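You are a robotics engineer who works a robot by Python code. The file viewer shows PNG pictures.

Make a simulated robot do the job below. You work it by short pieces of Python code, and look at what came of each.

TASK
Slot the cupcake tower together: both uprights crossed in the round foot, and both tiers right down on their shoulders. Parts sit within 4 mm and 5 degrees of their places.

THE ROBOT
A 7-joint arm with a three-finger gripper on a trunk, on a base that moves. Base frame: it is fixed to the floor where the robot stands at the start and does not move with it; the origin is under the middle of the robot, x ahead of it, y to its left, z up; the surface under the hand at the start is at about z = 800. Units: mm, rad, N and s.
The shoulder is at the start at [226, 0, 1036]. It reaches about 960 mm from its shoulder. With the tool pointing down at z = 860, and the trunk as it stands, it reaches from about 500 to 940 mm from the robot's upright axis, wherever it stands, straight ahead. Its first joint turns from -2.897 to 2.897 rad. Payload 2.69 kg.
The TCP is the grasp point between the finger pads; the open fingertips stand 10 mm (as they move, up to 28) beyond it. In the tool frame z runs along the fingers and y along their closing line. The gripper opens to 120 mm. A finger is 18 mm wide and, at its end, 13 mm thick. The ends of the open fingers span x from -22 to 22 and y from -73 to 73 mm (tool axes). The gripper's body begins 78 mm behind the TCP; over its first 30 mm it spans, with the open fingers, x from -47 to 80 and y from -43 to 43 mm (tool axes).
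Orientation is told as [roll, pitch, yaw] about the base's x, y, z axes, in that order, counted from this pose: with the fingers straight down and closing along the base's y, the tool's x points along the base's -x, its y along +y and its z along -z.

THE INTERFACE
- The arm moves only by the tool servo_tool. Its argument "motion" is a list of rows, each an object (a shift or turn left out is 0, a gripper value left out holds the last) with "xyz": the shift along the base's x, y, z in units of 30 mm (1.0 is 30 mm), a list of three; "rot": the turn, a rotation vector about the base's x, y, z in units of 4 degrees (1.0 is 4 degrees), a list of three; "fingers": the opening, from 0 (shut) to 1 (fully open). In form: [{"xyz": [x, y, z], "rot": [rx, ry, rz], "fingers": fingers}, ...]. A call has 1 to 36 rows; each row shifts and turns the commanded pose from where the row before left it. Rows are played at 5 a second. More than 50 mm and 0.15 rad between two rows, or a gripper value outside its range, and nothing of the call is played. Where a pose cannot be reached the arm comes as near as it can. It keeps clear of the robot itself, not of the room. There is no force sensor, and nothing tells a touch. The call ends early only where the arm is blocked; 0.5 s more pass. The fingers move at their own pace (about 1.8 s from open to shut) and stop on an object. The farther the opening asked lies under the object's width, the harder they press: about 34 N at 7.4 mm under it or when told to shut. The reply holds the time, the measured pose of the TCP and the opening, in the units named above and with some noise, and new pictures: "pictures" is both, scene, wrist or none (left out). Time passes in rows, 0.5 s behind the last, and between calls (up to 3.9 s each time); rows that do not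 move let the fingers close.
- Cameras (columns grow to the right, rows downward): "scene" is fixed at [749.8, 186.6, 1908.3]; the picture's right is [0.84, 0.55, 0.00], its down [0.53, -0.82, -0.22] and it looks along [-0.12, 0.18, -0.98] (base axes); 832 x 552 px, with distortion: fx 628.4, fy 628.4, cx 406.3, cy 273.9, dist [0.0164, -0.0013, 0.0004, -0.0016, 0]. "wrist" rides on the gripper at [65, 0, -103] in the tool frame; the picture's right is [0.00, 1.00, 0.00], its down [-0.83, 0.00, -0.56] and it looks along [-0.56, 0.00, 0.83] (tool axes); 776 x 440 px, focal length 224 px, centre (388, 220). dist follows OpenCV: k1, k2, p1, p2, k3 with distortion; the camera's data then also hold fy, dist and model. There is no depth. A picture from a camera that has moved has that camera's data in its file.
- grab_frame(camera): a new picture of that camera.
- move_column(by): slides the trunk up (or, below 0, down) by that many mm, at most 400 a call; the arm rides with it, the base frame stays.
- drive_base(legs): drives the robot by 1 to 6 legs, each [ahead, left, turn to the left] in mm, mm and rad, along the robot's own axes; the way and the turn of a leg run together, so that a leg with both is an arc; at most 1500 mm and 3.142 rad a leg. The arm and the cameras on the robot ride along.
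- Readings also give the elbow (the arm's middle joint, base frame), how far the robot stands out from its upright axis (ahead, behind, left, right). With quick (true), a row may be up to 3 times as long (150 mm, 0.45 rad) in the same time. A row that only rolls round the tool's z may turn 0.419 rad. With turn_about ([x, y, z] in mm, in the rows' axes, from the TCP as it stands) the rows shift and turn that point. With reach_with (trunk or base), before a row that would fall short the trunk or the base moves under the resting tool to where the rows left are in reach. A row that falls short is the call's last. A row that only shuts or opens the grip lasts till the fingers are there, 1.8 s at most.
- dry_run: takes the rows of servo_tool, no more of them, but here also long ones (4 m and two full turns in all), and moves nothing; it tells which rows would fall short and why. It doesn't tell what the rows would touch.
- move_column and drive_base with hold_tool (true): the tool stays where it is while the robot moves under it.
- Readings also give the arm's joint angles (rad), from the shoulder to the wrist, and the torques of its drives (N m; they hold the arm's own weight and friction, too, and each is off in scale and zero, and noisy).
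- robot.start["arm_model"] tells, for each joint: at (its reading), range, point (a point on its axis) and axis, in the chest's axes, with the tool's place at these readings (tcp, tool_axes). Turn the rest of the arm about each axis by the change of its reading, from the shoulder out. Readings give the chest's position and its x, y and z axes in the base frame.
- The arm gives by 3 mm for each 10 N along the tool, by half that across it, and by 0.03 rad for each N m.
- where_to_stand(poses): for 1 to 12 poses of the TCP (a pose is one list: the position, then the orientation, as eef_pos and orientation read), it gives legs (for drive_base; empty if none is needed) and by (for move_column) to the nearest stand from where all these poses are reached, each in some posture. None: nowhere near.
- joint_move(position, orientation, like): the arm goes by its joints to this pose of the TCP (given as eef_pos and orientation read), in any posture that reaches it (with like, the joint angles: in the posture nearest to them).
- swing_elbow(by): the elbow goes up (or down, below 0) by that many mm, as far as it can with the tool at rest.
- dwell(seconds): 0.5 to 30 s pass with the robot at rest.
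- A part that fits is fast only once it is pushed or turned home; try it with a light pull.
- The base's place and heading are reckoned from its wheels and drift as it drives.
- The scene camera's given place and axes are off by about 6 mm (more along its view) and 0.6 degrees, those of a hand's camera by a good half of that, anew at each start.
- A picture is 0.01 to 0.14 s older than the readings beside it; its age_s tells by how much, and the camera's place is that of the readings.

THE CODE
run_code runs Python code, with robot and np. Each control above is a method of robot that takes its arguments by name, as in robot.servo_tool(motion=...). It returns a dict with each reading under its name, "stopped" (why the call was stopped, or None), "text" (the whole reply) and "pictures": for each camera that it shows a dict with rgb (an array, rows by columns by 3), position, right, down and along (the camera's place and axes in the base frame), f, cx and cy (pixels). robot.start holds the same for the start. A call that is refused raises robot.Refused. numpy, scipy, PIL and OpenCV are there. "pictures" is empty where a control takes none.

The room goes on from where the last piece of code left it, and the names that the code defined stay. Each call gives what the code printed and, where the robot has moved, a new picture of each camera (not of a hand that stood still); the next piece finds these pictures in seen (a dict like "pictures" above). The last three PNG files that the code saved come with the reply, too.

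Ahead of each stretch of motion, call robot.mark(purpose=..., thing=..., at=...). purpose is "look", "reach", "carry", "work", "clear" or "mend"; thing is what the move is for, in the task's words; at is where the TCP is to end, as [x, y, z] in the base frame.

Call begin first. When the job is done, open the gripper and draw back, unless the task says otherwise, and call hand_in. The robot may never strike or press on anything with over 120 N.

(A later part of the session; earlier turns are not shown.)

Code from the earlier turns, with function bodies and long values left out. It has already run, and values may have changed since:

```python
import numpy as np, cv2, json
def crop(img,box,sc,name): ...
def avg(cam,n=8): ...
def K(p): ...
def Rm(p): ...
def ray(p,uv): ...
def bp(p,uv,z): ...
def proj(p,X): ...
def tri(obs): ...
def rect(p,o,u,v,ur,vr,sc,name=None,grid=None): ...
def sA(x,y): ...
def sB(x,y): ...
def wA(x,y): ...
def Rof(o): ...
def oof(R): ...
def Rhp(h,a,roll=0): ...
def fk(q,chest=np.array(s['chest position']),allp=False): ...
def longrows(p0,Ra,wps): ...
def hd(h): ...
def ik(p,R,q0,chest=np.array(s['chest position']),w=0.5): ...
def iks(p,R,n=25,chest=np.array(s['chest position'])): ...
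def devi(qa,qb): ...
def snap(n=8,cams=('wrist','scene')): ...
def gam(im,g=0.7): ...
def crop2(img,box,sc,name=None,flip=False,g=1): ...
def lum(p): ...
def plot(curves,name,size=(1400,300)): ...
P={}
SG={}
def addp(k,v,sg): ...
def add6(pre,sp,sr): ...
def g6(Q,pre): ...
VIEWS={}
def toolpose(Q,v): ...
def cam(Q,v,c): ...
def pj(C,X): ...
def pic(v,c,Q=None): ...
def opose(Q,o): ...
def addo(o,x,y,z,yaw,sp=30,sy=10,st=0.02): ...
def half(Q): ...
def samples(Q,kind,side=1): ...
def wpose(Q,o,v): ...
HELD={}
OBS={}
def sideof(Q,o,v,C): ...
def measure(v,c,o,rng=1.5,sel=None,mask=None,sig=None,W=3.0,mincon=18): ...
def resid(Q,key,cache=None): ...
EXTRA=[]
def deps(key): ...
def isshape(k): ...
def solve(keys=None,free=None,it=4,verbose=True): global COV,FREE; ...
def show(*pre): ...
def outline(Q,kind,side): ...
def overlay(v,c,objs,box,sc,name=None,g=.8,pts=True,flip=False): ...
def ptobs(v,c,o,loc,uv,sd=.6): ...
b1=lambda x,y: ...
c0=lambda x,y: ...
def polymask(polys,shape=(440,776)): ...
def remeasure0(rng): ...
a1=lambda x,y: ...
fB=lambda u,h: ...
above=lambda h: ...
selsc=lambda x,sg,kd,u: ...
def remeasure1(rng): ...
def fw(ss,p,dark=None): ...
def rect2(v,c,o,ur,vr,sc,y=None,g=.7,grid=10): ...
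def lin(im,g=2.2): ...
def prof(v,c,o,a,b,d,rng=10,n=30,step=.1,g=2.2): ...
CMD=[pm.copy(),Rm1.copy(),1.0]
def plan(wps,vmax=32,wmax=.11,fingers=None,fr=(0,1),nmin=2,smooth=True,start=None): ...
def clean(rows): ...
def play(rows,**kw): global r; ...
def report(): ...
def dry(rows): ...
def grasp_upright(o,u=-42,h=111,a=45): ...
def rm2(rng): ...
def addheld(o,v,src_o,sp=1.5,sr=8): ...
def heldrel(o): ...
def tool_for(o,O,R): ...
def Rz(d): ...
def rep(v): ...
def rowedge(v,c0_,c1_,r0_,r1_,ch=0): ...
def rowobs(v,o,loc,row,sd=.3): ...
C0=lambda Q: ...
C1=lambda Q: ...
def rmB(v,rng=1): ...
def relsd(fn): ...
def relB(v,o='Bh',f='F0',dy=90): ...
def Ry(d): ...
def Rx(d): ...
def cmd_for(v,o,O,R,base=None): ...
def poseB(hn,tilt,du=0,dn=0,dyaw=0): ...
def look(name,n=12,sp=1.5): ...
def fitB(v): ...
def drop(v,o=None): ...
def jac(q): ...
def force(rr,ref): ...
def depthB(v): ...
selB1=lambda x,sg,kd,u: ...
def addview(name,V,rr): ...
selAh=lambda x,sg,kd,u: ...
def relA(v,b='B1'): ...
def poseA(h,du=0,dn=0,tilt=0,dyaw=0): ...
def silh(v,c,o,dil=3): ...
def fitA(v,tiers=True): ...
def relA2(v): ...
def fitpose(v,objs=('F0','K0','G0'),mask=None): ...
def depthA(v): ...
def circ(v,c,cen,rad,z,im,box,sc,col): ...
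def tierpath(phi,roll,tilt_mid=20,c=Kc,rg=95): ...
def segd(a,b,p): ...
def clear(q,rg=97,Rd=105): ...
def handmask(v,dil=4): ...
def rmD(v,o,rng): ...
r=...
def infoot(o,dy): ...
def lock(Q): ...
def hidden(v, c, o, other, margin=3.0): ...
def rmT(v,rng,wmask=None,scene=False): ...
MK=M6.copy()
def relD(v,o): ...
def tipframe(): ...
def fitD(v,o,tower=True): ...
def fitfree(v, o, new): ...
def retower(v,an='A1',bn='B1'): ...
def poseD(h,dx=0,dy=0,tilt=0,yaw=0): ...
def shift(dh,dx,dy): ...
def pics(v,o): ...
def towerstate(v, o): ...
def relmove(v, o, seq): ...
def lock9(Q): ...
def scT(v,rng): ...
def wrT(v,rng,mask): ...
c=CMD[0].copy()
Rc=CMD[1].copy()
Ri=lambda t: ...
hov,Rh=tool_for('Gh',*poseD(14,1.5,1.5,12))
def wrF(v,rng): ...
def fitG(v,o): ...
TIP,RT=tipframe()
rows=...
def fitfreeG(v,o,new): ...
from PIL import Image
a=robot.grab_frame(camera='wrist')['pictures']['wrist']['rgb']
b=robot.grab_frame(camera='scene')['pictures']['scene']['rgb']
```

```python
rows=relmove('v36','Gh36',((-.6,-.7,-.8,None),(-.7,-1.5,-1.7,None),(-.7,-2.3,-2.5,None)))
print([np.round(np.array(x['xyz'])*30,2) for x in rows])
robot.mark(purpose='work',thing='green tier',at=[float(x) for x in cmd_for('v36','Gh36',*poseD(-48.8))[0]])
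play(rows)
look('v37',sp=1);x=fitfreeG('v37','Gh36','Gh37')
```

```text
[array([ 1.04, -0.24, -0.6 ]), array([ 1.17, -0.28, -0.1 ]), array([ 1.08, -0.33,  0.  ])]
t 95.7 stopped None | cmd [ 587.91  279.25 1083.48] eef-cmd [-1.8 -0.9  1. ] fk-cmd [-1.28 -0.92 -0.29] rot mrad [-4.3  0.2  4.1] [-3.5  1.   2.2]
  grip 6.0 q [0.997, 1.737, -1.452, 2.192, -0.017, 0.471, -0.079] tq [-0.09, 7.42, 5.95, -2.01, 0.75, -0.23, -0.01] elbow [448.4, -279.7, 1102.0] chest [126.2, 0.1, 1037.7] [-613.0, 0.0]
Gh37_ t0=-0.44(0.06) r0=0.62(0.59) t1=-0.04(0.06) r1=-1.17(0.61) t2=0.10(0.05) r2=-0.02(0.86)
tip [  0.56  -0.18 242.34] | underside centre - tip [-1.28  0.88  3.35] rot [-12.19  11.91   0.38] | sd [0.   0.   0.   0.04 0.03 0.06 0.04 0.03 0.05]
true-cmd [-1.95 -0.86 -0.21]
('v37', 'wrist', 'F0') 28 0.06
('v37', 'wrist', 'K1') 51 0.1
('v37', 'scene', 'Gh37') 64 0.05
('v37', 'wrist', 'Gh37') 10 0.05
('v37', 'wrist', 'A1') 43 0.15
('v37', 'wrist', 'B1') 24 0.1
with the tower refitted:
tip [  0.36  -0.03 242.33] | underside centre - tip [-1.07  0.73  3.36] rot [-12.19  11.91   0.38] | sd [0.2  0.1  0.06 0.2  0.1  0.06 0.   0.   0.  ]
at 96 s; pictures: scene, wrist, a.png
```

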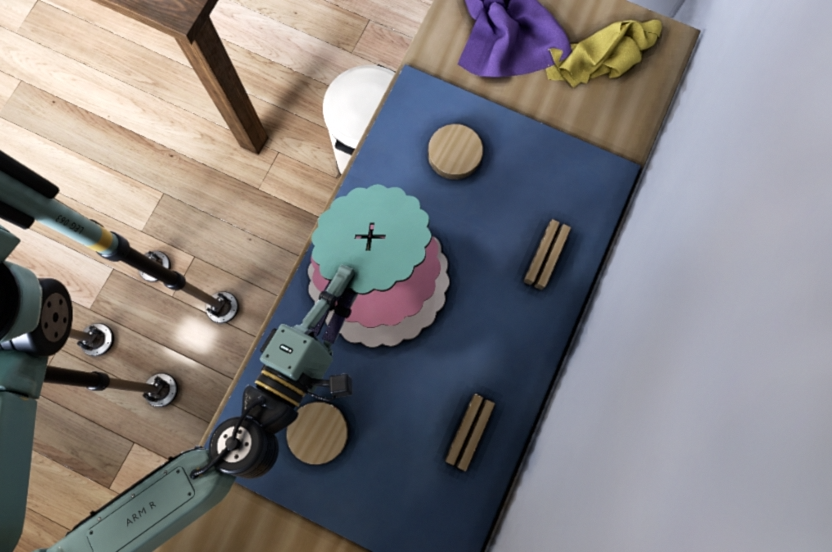

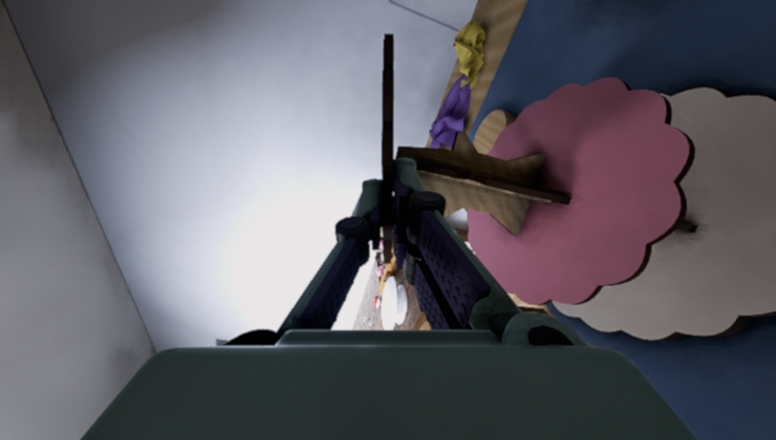

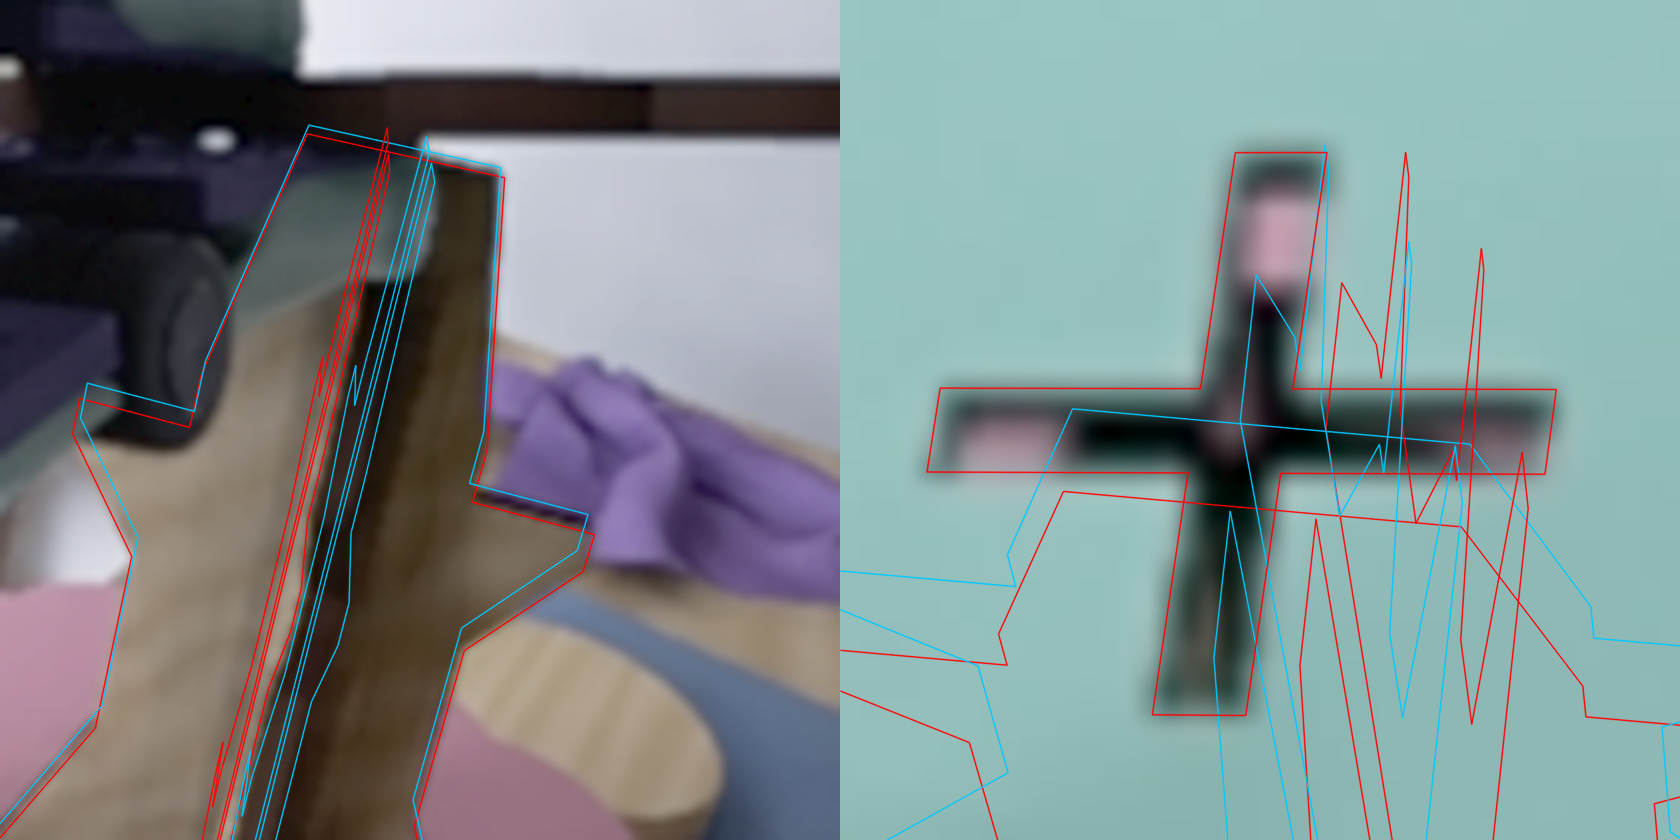

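```python
rows=relmove('v37','Gh37',((0,.75,-.3,None),(-.4,1.05,-1.0,None)))
print([np.round(np.array(x['xyz'])*30,2) for x in rows])
play(rows)
look('v38',sp=1);x=fitfreeG('v38','Gh37','Gh38')
```

```text
[array([-0.09,  0.8 ,  0.  ]), array([ 0.48,  0.59, -0.4 ])]
t 96.3 stopped None | cmd [ 588.3   280.65 1083.08] eef-cmd [-1.6 -0.3  0.6] fk-cmd [-1.08 -0.25 -0.23] rot mrad [-2.5  2.5  4.9] [-3.7  2.9  4.2]
  grip 6.0 q [0.99, 1.735, -1.454, 2.189, -0.017, 0.468, -0.079] tq [-0.69, 7.67, 6.12, -2.17, 0.64, -0.27, 0.0] elbow [448.5, -276.1, 1098.6] chest [126.2, 0.1, 1037.7] [-613.0, 0.0]
Gh38_ t0=0.22(0.06) r0=0.14(0.58) t1=-0.32(0.06) r1=-0.03(0.60) t2=0.01(0.05) r2=-0.78(0.86)
tip [  0.56  -0.18 242.34] | underside centre - tip [ 0.4  -0.93  3.23] rot [-12.26  11.8    0.39] | sd [0.   0.   0.   0.04 0.03 0.06 0.04 0.03 0.05]
true-cmd [-1.6  -0.3  -0.12]
('v38', 'wrist', 'F0') 27 0.09
('v38', 'wrist', 'K1') 50 0.12
('v38', 'scene', 'Gh38') 64 0.05
('v38', 'wrist', 'Gh38') 10 0.04
('v38', 'wrist', 'A1') 43 0.14
('v38', 'wrist', 'B1') 23 0.13
with the tower refitted:
tip [  0.44  -0.43 242.34] | underside centre - tip [ 0.52 -0.67  3.23] rot [-12.26  11.8    0.39] | sd [0.19 0.11 0.06 0.19 0.11 0.06 0.   0.   0.  ]
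at 96 s; pictures: scene, wrist, a.png
```

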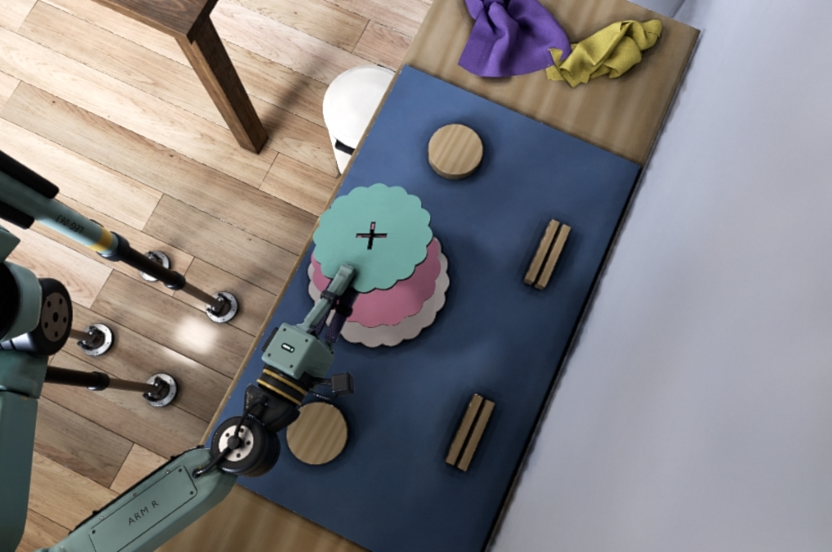

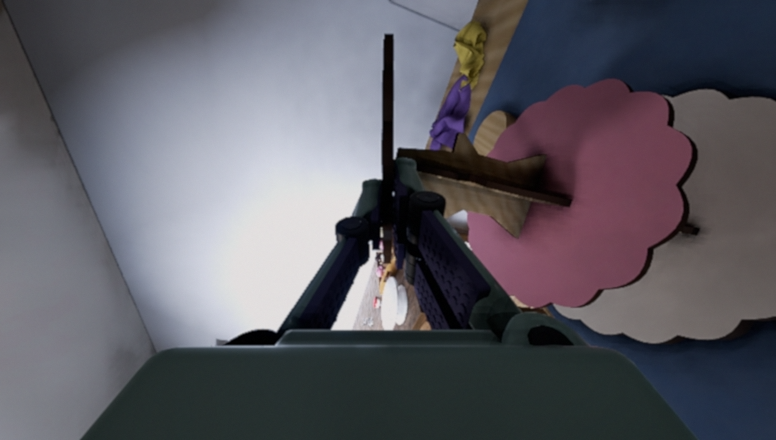

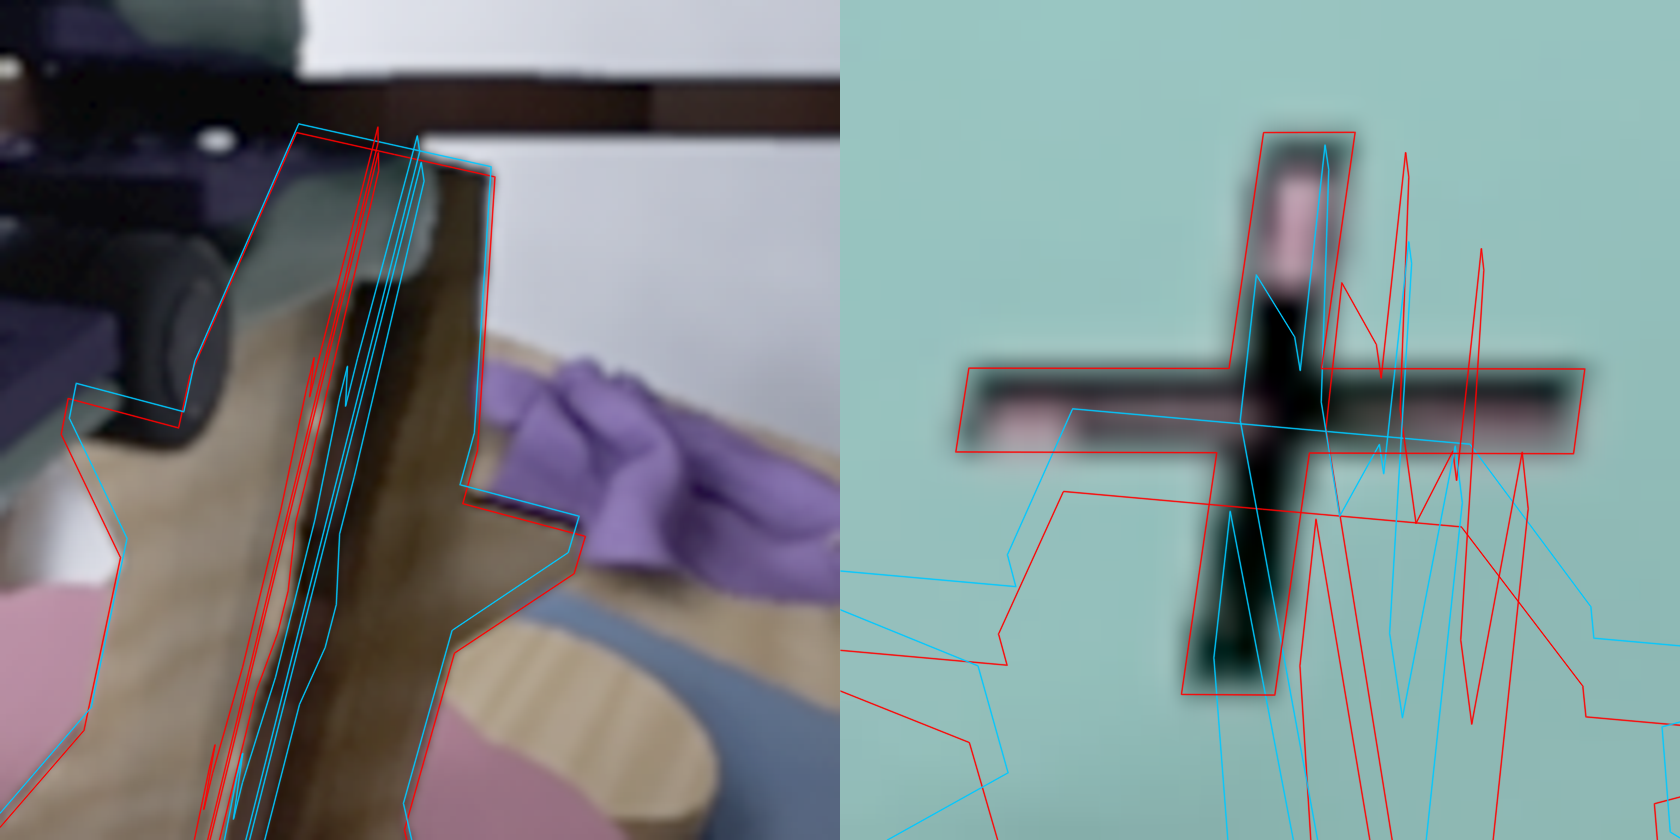

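```python
rows=relmove('v38','Gh38',((-.45,-.1,-.1,None),(-.6,-.85,-.3,None)))
print([np.round(np.array(x['xyz'])*30,2) for x in rows])
play(rows)
look('v39',sp=1);x=fitfreeG('v39','Gh38','Gh39')
```

```text
[array([ 0.14, -0.04, -0.45]), array([ 0.53, -0.57, -0.15])]
t 97.1 stopped None | cmd [ 588.96  280.04 1082.48] eef-cmd [-0.1 -0.9  0.2] fk-cmd [-0.21 -0.57 -0.87] rot mrad [-1.2  4.2  2.5] [-3.7  2.9  2.2]
  grip 6.0 q [0.991, 1.731, -1.457, 2.187, -0.019, 0.469, -0.08] tq [0.27, 8.16, 5.93, -1.66, 0.62, -0.26, 0.04] elbow [450.7, -275.1, 1098.1] chest [126.2, 0.1, 1037.7] [-613.0, 0.0]
Gh39_ t0=-0.03(0.06) r0=0.31(0.62) t1=-0.45(0.06) r1=-0.03(0.62) t2=0.01(0.05) r2=-0.06(0.88)
tip [  0.56  -0.18 242.34] | underside centre - tip [-0.94 -1.67  1.43] rot [-12.29  11.79   0.35] | sd [0.   0.   0.   0.04 0.03 0.06 0.04 0.04 0.05]
true-cmd [-1.41 -0.71 -1.48]
('v39', 'wrist', 'F0') 29 0.1
('v39', 'wrist', 'K1') 47 0.12
('v39', 'scene', 'Gh39') 65 0.06
('v39', 'wrist', 'Gh39') 10 0.04
('v39', 'wrist', 'A1') 42 0.14
('v39', 'wrist', 'B1') 23 0.12
with the tower refitted:
tip [  0.29  -0.69 242.32] | underside centre - tip [-0.67 -1.16  1.45] rot [-12.29  11.79   0.35] | sd [0.22 0.11 0.06 0.22 0.11 0.06 0.   0.   0.  ]
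at 97 s; pictures: scene, wrist, a.png
```

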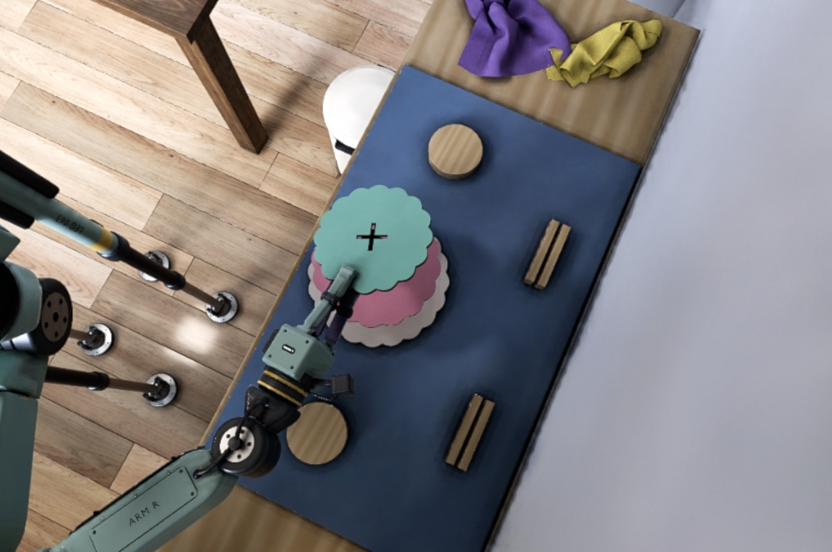

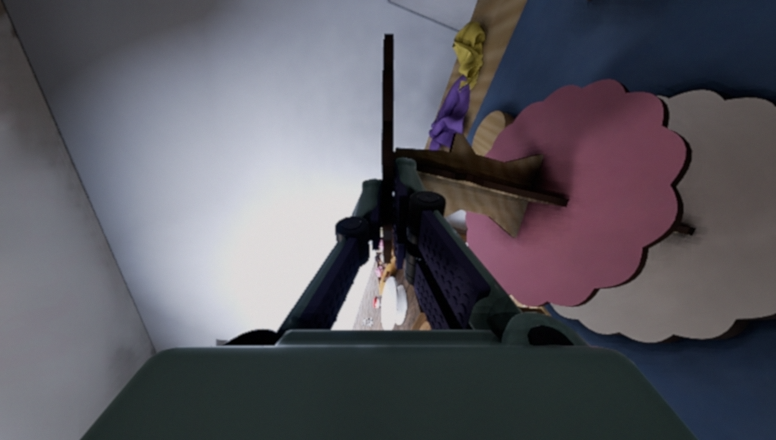

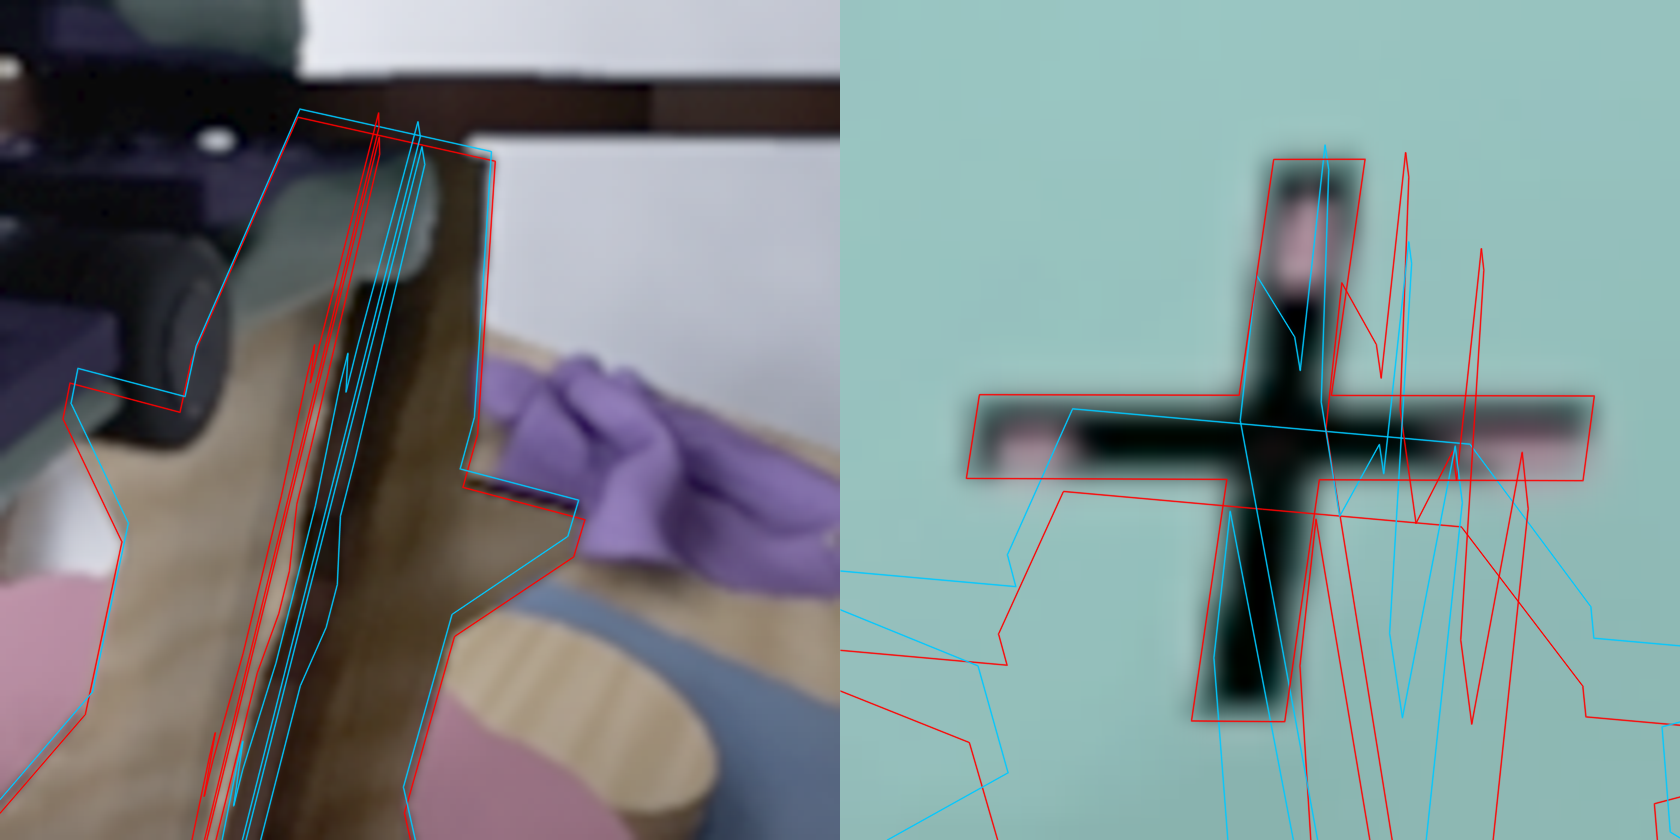

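```python
ref=[VIEWS['v38'].get('last',None)] if False else None
rows=relmove('v39','Gh39',((-.4,0,0,11),(-1.0,.05,.1,9.8),(-1.8,.1,.2,8.6),(-2.7,.15,.3,7.3),(-3.8,.2,.4,5.9),(-5.2,.3,.5,4.3),(-6.8,.35,.6,2.8)))
print([np.round(np.array(x['xyz'])*30,2) for x in rows])
play(rows)
look('v40',sp=1);x=fitfreeG('v40','Gh39','Gh40')
```

```text
[array([ 0.23, -0.08, -1.1 ]), array([ 0.13, -0.09, -1.41]), array([ 0.11, -0.08, -1.62]), array([ 0.1 , -0.08, -1.8 ]), array([ 0.08, -0.08, -2.07]), array([ 0.05, -0.03, -2.52]), array([ 0.02, -0.06, -2.66])]
t 99.0 stopped None | cmd [ 589.68  279.54 1069.31] eef-cmd [-1.1 -0.6 -0.5] fk-cmd [-0.45 -0.18 -0.16] rot mrad [-0.8  0.7  0.4] [-0.8  2.5  0.5]
  grip 6.0 q [0.986, 1.648, -1.506, 2.196, 0.052, 0.457, -0.016] tq [-0.05, 8.33, 6.11, -1.14, 0.71, 0.03, 0.04] elbow [454.5, -279.7, 1068.0] chest [126.2, 0.1, 1037.7] [-613.0, 0.0]
Gh40_ t0=0.35(0.05) r0=-1.88(0.68) t1=0.56(0.05) r1=1.19(0.84) t2=-0.14(0.07) r2=-2.57(0.88)
tip [  0.56  -0.18 242.34] | underside centre - tip [-0.04 -1.2  -4.48] rot [-2.96  2.68 -0.14] | sd [0.   0.   0.   0.04 0.03 0.08 0.04 0.05 0.05]
true-cmd [-1.03 -0.23 -0.56]
('v40', 'wrist', 'F0') 16 0.12
('v40', 'wrist', 'K1') 62 0.12
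('v40', 'scene', 'Gh40') 66 0.06
('v40', 'wrist', 'Gh40') 11 0.05
('v40', 'wrist', 'A1') 41 0.16
('v40', 'wrist', 'B1') 23 0.12
with the tower refitted:
tip [  0.59  -0.77 242.32] | underside centre - tip [-0.07 -0.61 -4.45] rot [-2.96  2.68 -0.14] | sd [0.2  0.07 0.06 0.2  0.07 0.06 0.   0.   0.  ]
at 99 s; pictures: scene, wrist, a.png
```

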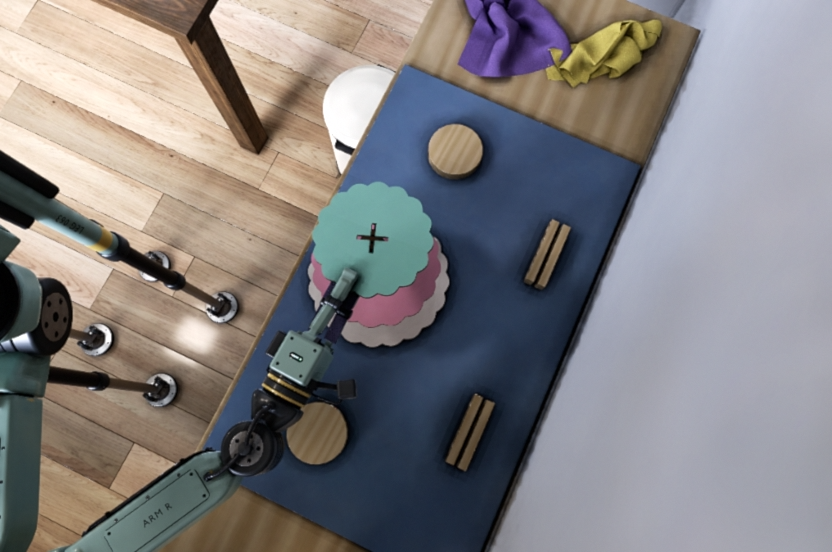

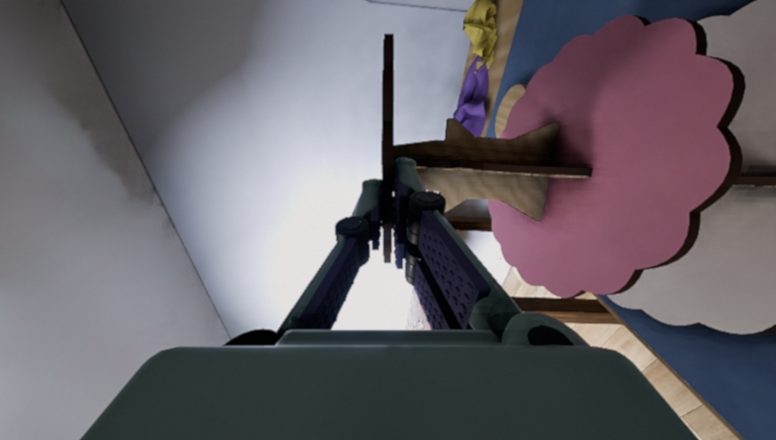

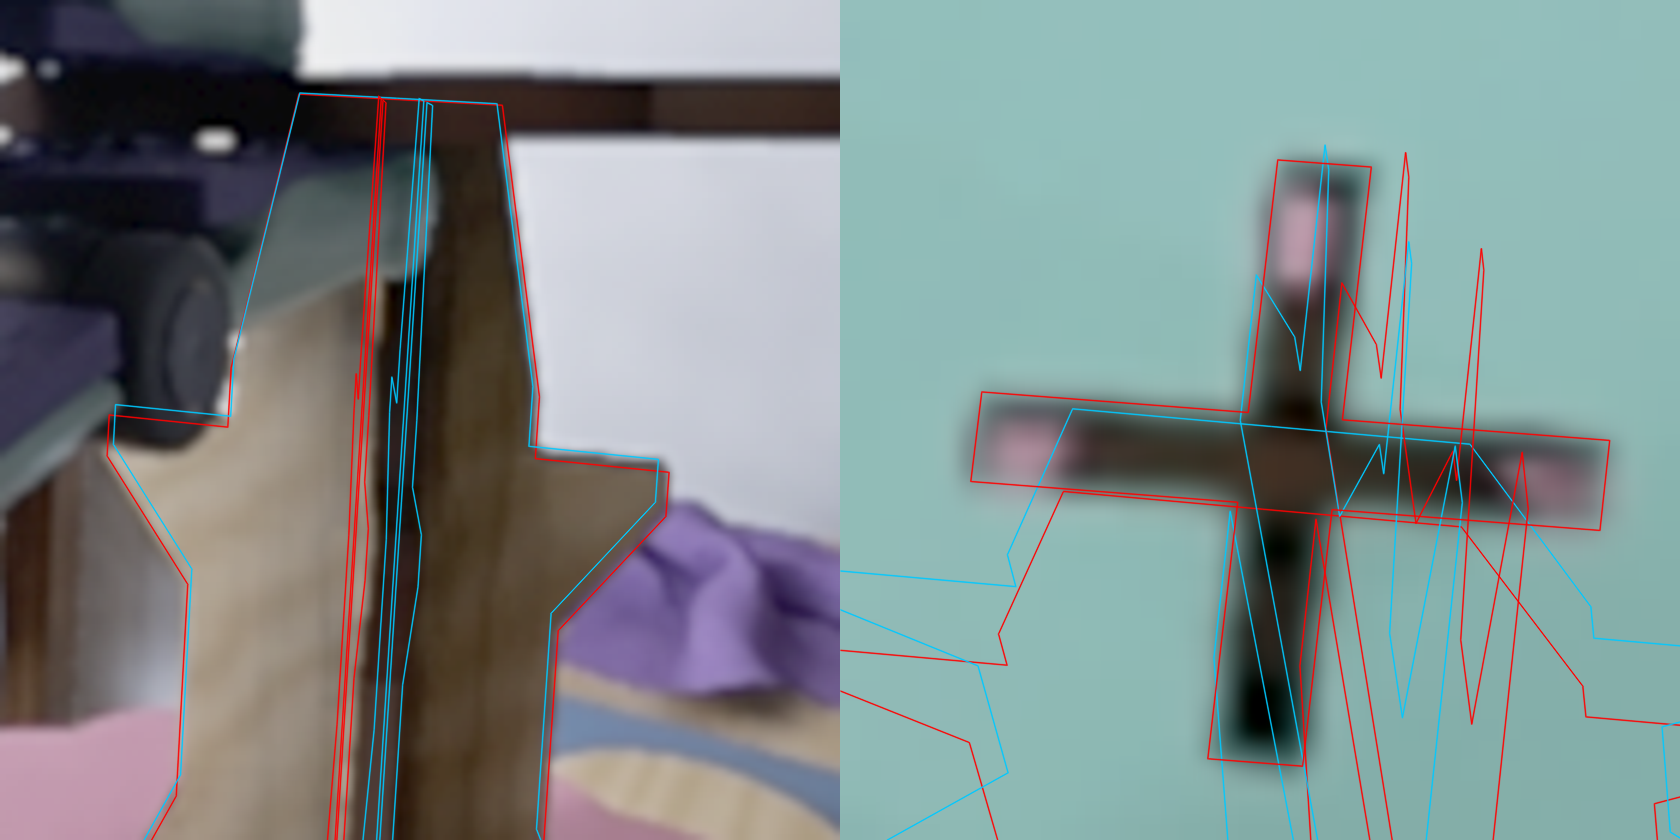

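```python
r40=r
wps=[cmd_for('v40','Gh40',*poseD(h,dx,dy,t)) for h,dx,dy,t in((-6.5,0,-.9,1.6),(-9.5,0,-.7,.6),(-14,0,-.5,.1),(-20,0,-.4,0),(-27,0,-.3,0),(-34,0,-.3,0),(-40,0,-.3,0),(-45,0,-.3,0),(-48,0,-.3,0),(-50,0,-.3,0),(-51.2,0,-.3,0))]
rows=longrows(CMD[0],CMD[1],wps)
print([np.round(np.array(x['xyz'])*30,1) for x in rows]);dry(rows)
```

```text
[array([ 0.1, -0.1, -2.7]), array([-0.1, -0.1, -3.8]), array([-0.1, -0.1, -4.9]), array([-0.1, -0. , -6.1]), array([-0.1, -0. , -7. ]), array([ 0.,  0., -7.]), array([ 0.,  0., -6.]), array([ 0.,  0., -5.]), array([ 0.,  0., -3.]), array([ 0.,  0., -2.]), array([ 0. ,  0. , -1.2])]
11 every row is in reach
at 99 s; pictures: scene, wrist
```

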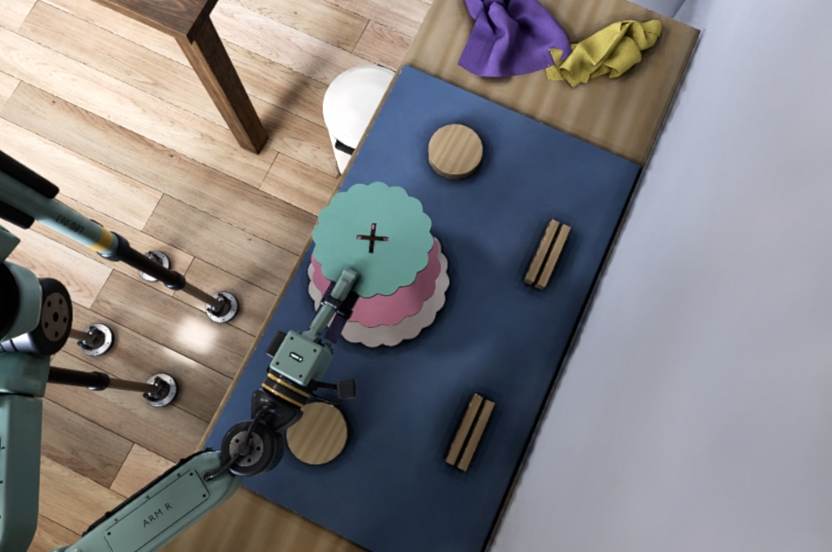

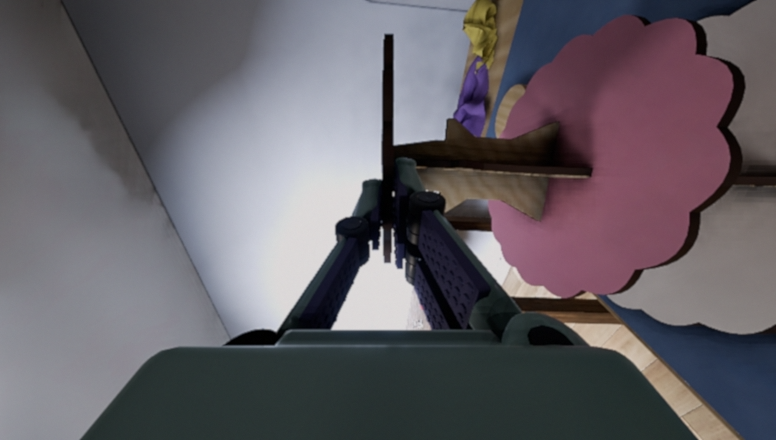

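```python
play(rows)
look('v41',sp=1)
print('force',force(r,[r40]).round(1))
x=fitfreeG('v41','Gh40','Gh41')
Image.fromarray(np.rot90(overlay('v41','wrist',['A1','B1'],(320,70,520,270),5,g=.6),-1).copy()).save('b.png')
```

```text
t 101.5 stopped None | cmd [ 589.35  279.09 1020.69] eef-cmd [-0.4 -1.2  2.3] fk-cmd [-0.04  0.01  3.14] rot mrad [ 6.9 -2.8 -0.7] [ 7.9 -0.3 -1.2]
  grip 6.0 q [0.984, 1.557, -1.611, 2.199, 0.051, 0.457, -0.089] tq [0.16, 8.1, 3.99, 0.29, 0.09, -0.02, 0.0] elbow [455.7, -281.3, 1026.7] chest [126.5, 0.2, 1035.9] [-613.0, 0.0]
force [-3.9 -1.  -4.9  0.  -0.  -0.8]
Gh41_ t0=-0.05(0.05) r0=-2.56(1.08) t1=0.40(0.05) r1=-4.20(1.00) t2=0.28(0.09) r2=4.63(0.91)
tip [  0.56  -0.18 242.34] | underside centre - tip [ -0.69  -0.53 -48.41] rot [-0.42 -0.49  0.  ] | sd [0.   0.   0.   0.04 0.03 0.09 0.06 0.06 0.05]
true-cmd [-0.55 -0.58  1.46]
('v41', 'wrist', 'F0') 17 0.1
('v41', 'wrist', 'K1') 29 0.12
('v41', 'scene', 'Gh41') 68 0.05
('v41', 'wrist', 'Gh41') 9 0.05
('v41', 'wrist', 'A1') 38 0.09
('v41', 'wrist', 'B1') 27 0.18
with the tower refitted:
tip [  0.97  -0.42 242.41] | underside centre - tip [ -1.1   -0.29 -48.47] rot [-0.42 -0.49  0.  ] | sd [0.16 0.07 0.05 0.16 0.07 0.05 0.   0.   0.  ]
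at 102 s; pictures: scene, wrist, a.png, b.png
```

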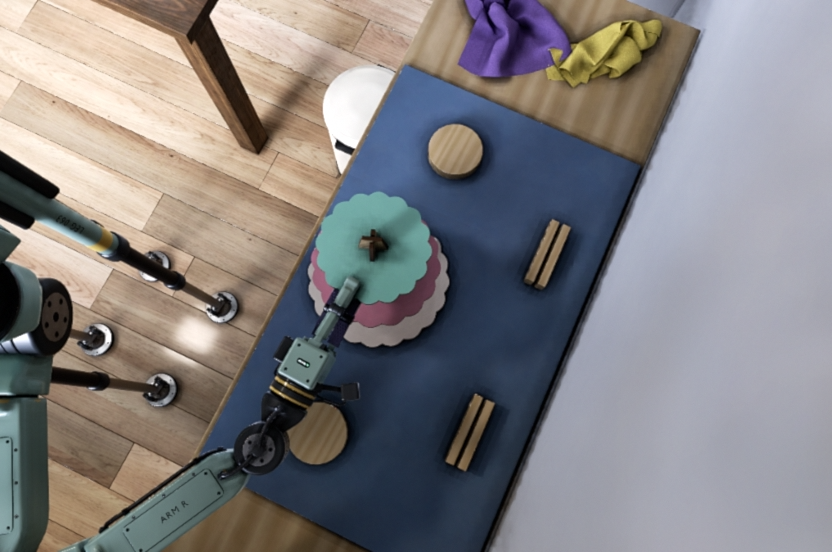

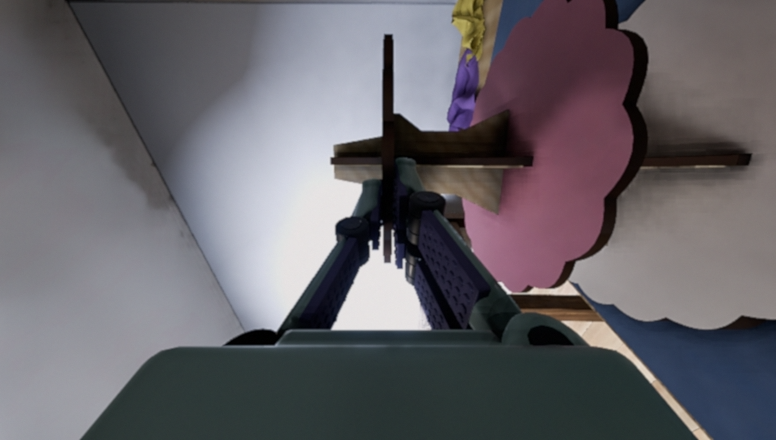

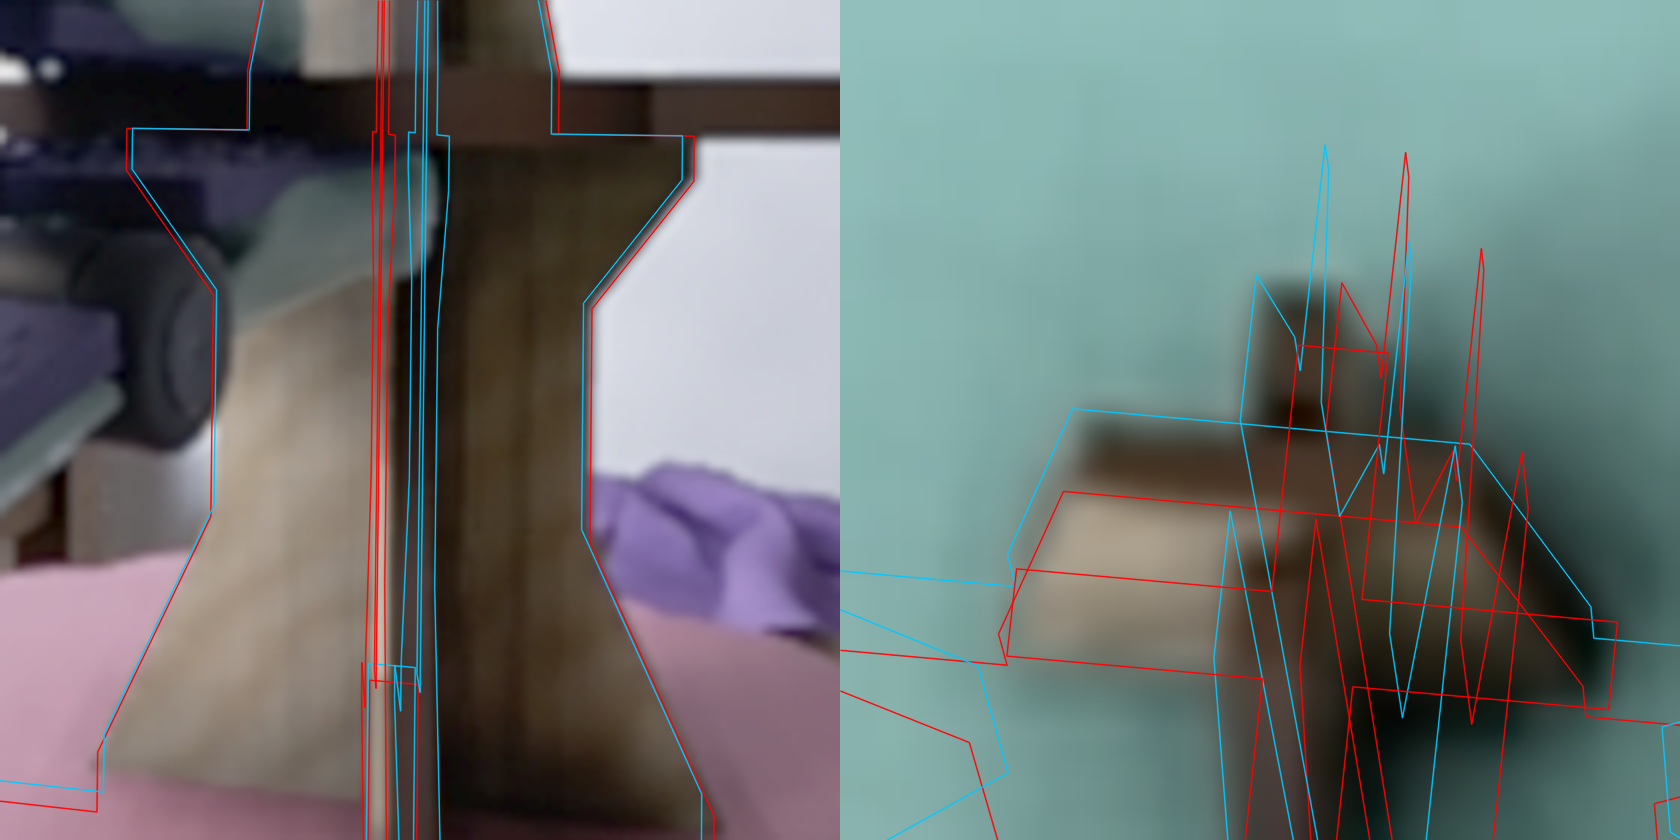

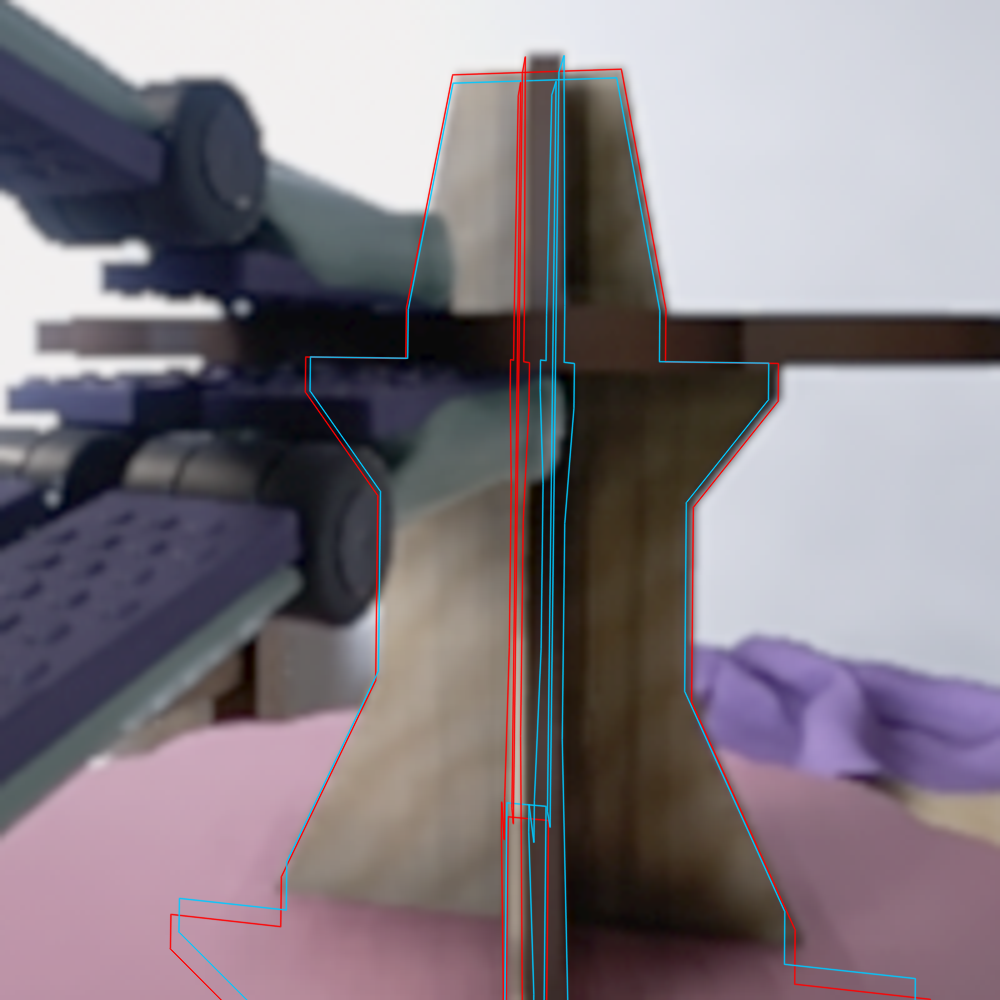

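```python
back=-CMD[1][:,2].copy();back[2]=0;back/=np.linalg.norm(back);print(back)
seq=[(0,1.5,.08),(0,1,.16),(0,0,.24),(6,0,.3),(14,0,.36),(22,0,.44),(28,0,.55),(28,3,.67),(22,5,.79),(14,4,.9),(6,2,1.)]
rows=[dict(xyz=list((back*b+np.array([0,0,z]))/30),rot=[0,0,0],fingers=f) for b,z,f in seq]
end=CMD[0]+sum(np.array(x['xyz'])*30 for x in rows);print(end);dry(rows)
```

```text
[ 0.1  -0.99  0.  ]
[ 603.43  139.8  1037.19]
11 every row is in reach
at 102 s; pictures: scene, wrist
```

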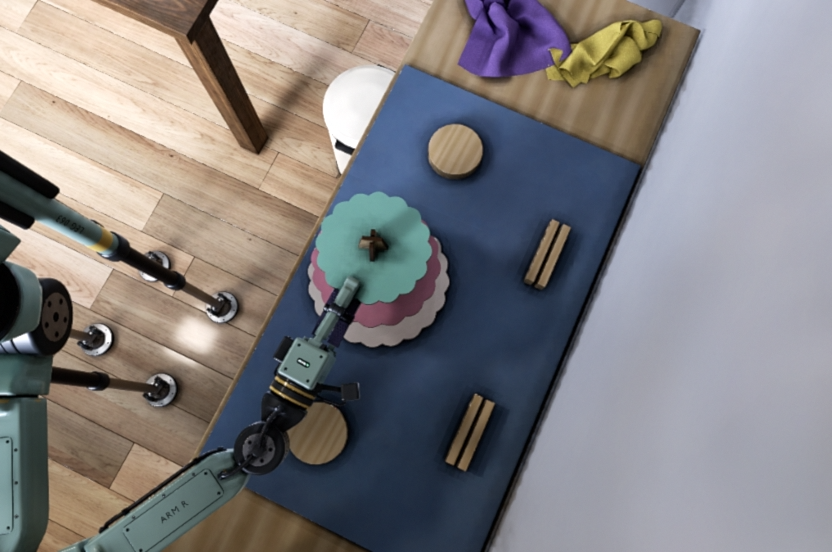

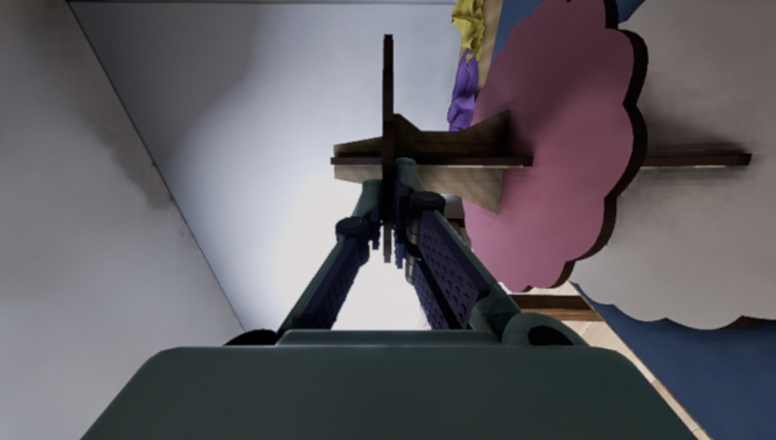

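```python
robot.mark(purpose='clear',thing='green tier',at=[float(x) for x in end])
play(rows)
V=look('v42',sp=1.5)
Image.fromarray(np.rot90(V['wrist']['rgb'],-1).copy()).resize((880,1552),Image.LANCZOS).save('w.png')
Image.fromarray(V['scene']['rgb'][160:380,270:490]).resize((1100,1100),Image.LANCZOS).save('s.png')
```

```text
t 104.6 stopped None | cmd [ 603.43  139.8  1037.19] eef-cmd [-0.6  1.3 -0.3] fk-cmd [-1.24  0.05 -2.41] rot mrad [-1.6  0.7  1.3] [-2.3  1.7  3.8]
  grip 120.1 q [1.295, 1.593, -1.593, 2.128, 0.045, 0.841, -0.045] tq [-0.23, 8.36, 5.86, -0.45, 1.05, 0.17, 0.04] elbow [355.9, -340.5, 1043.7] chest [124.7, -0.2, 1038.4] [-613.0, 0.0]
at 105 s; pictures: scene, wrist, w.png, s.png
```

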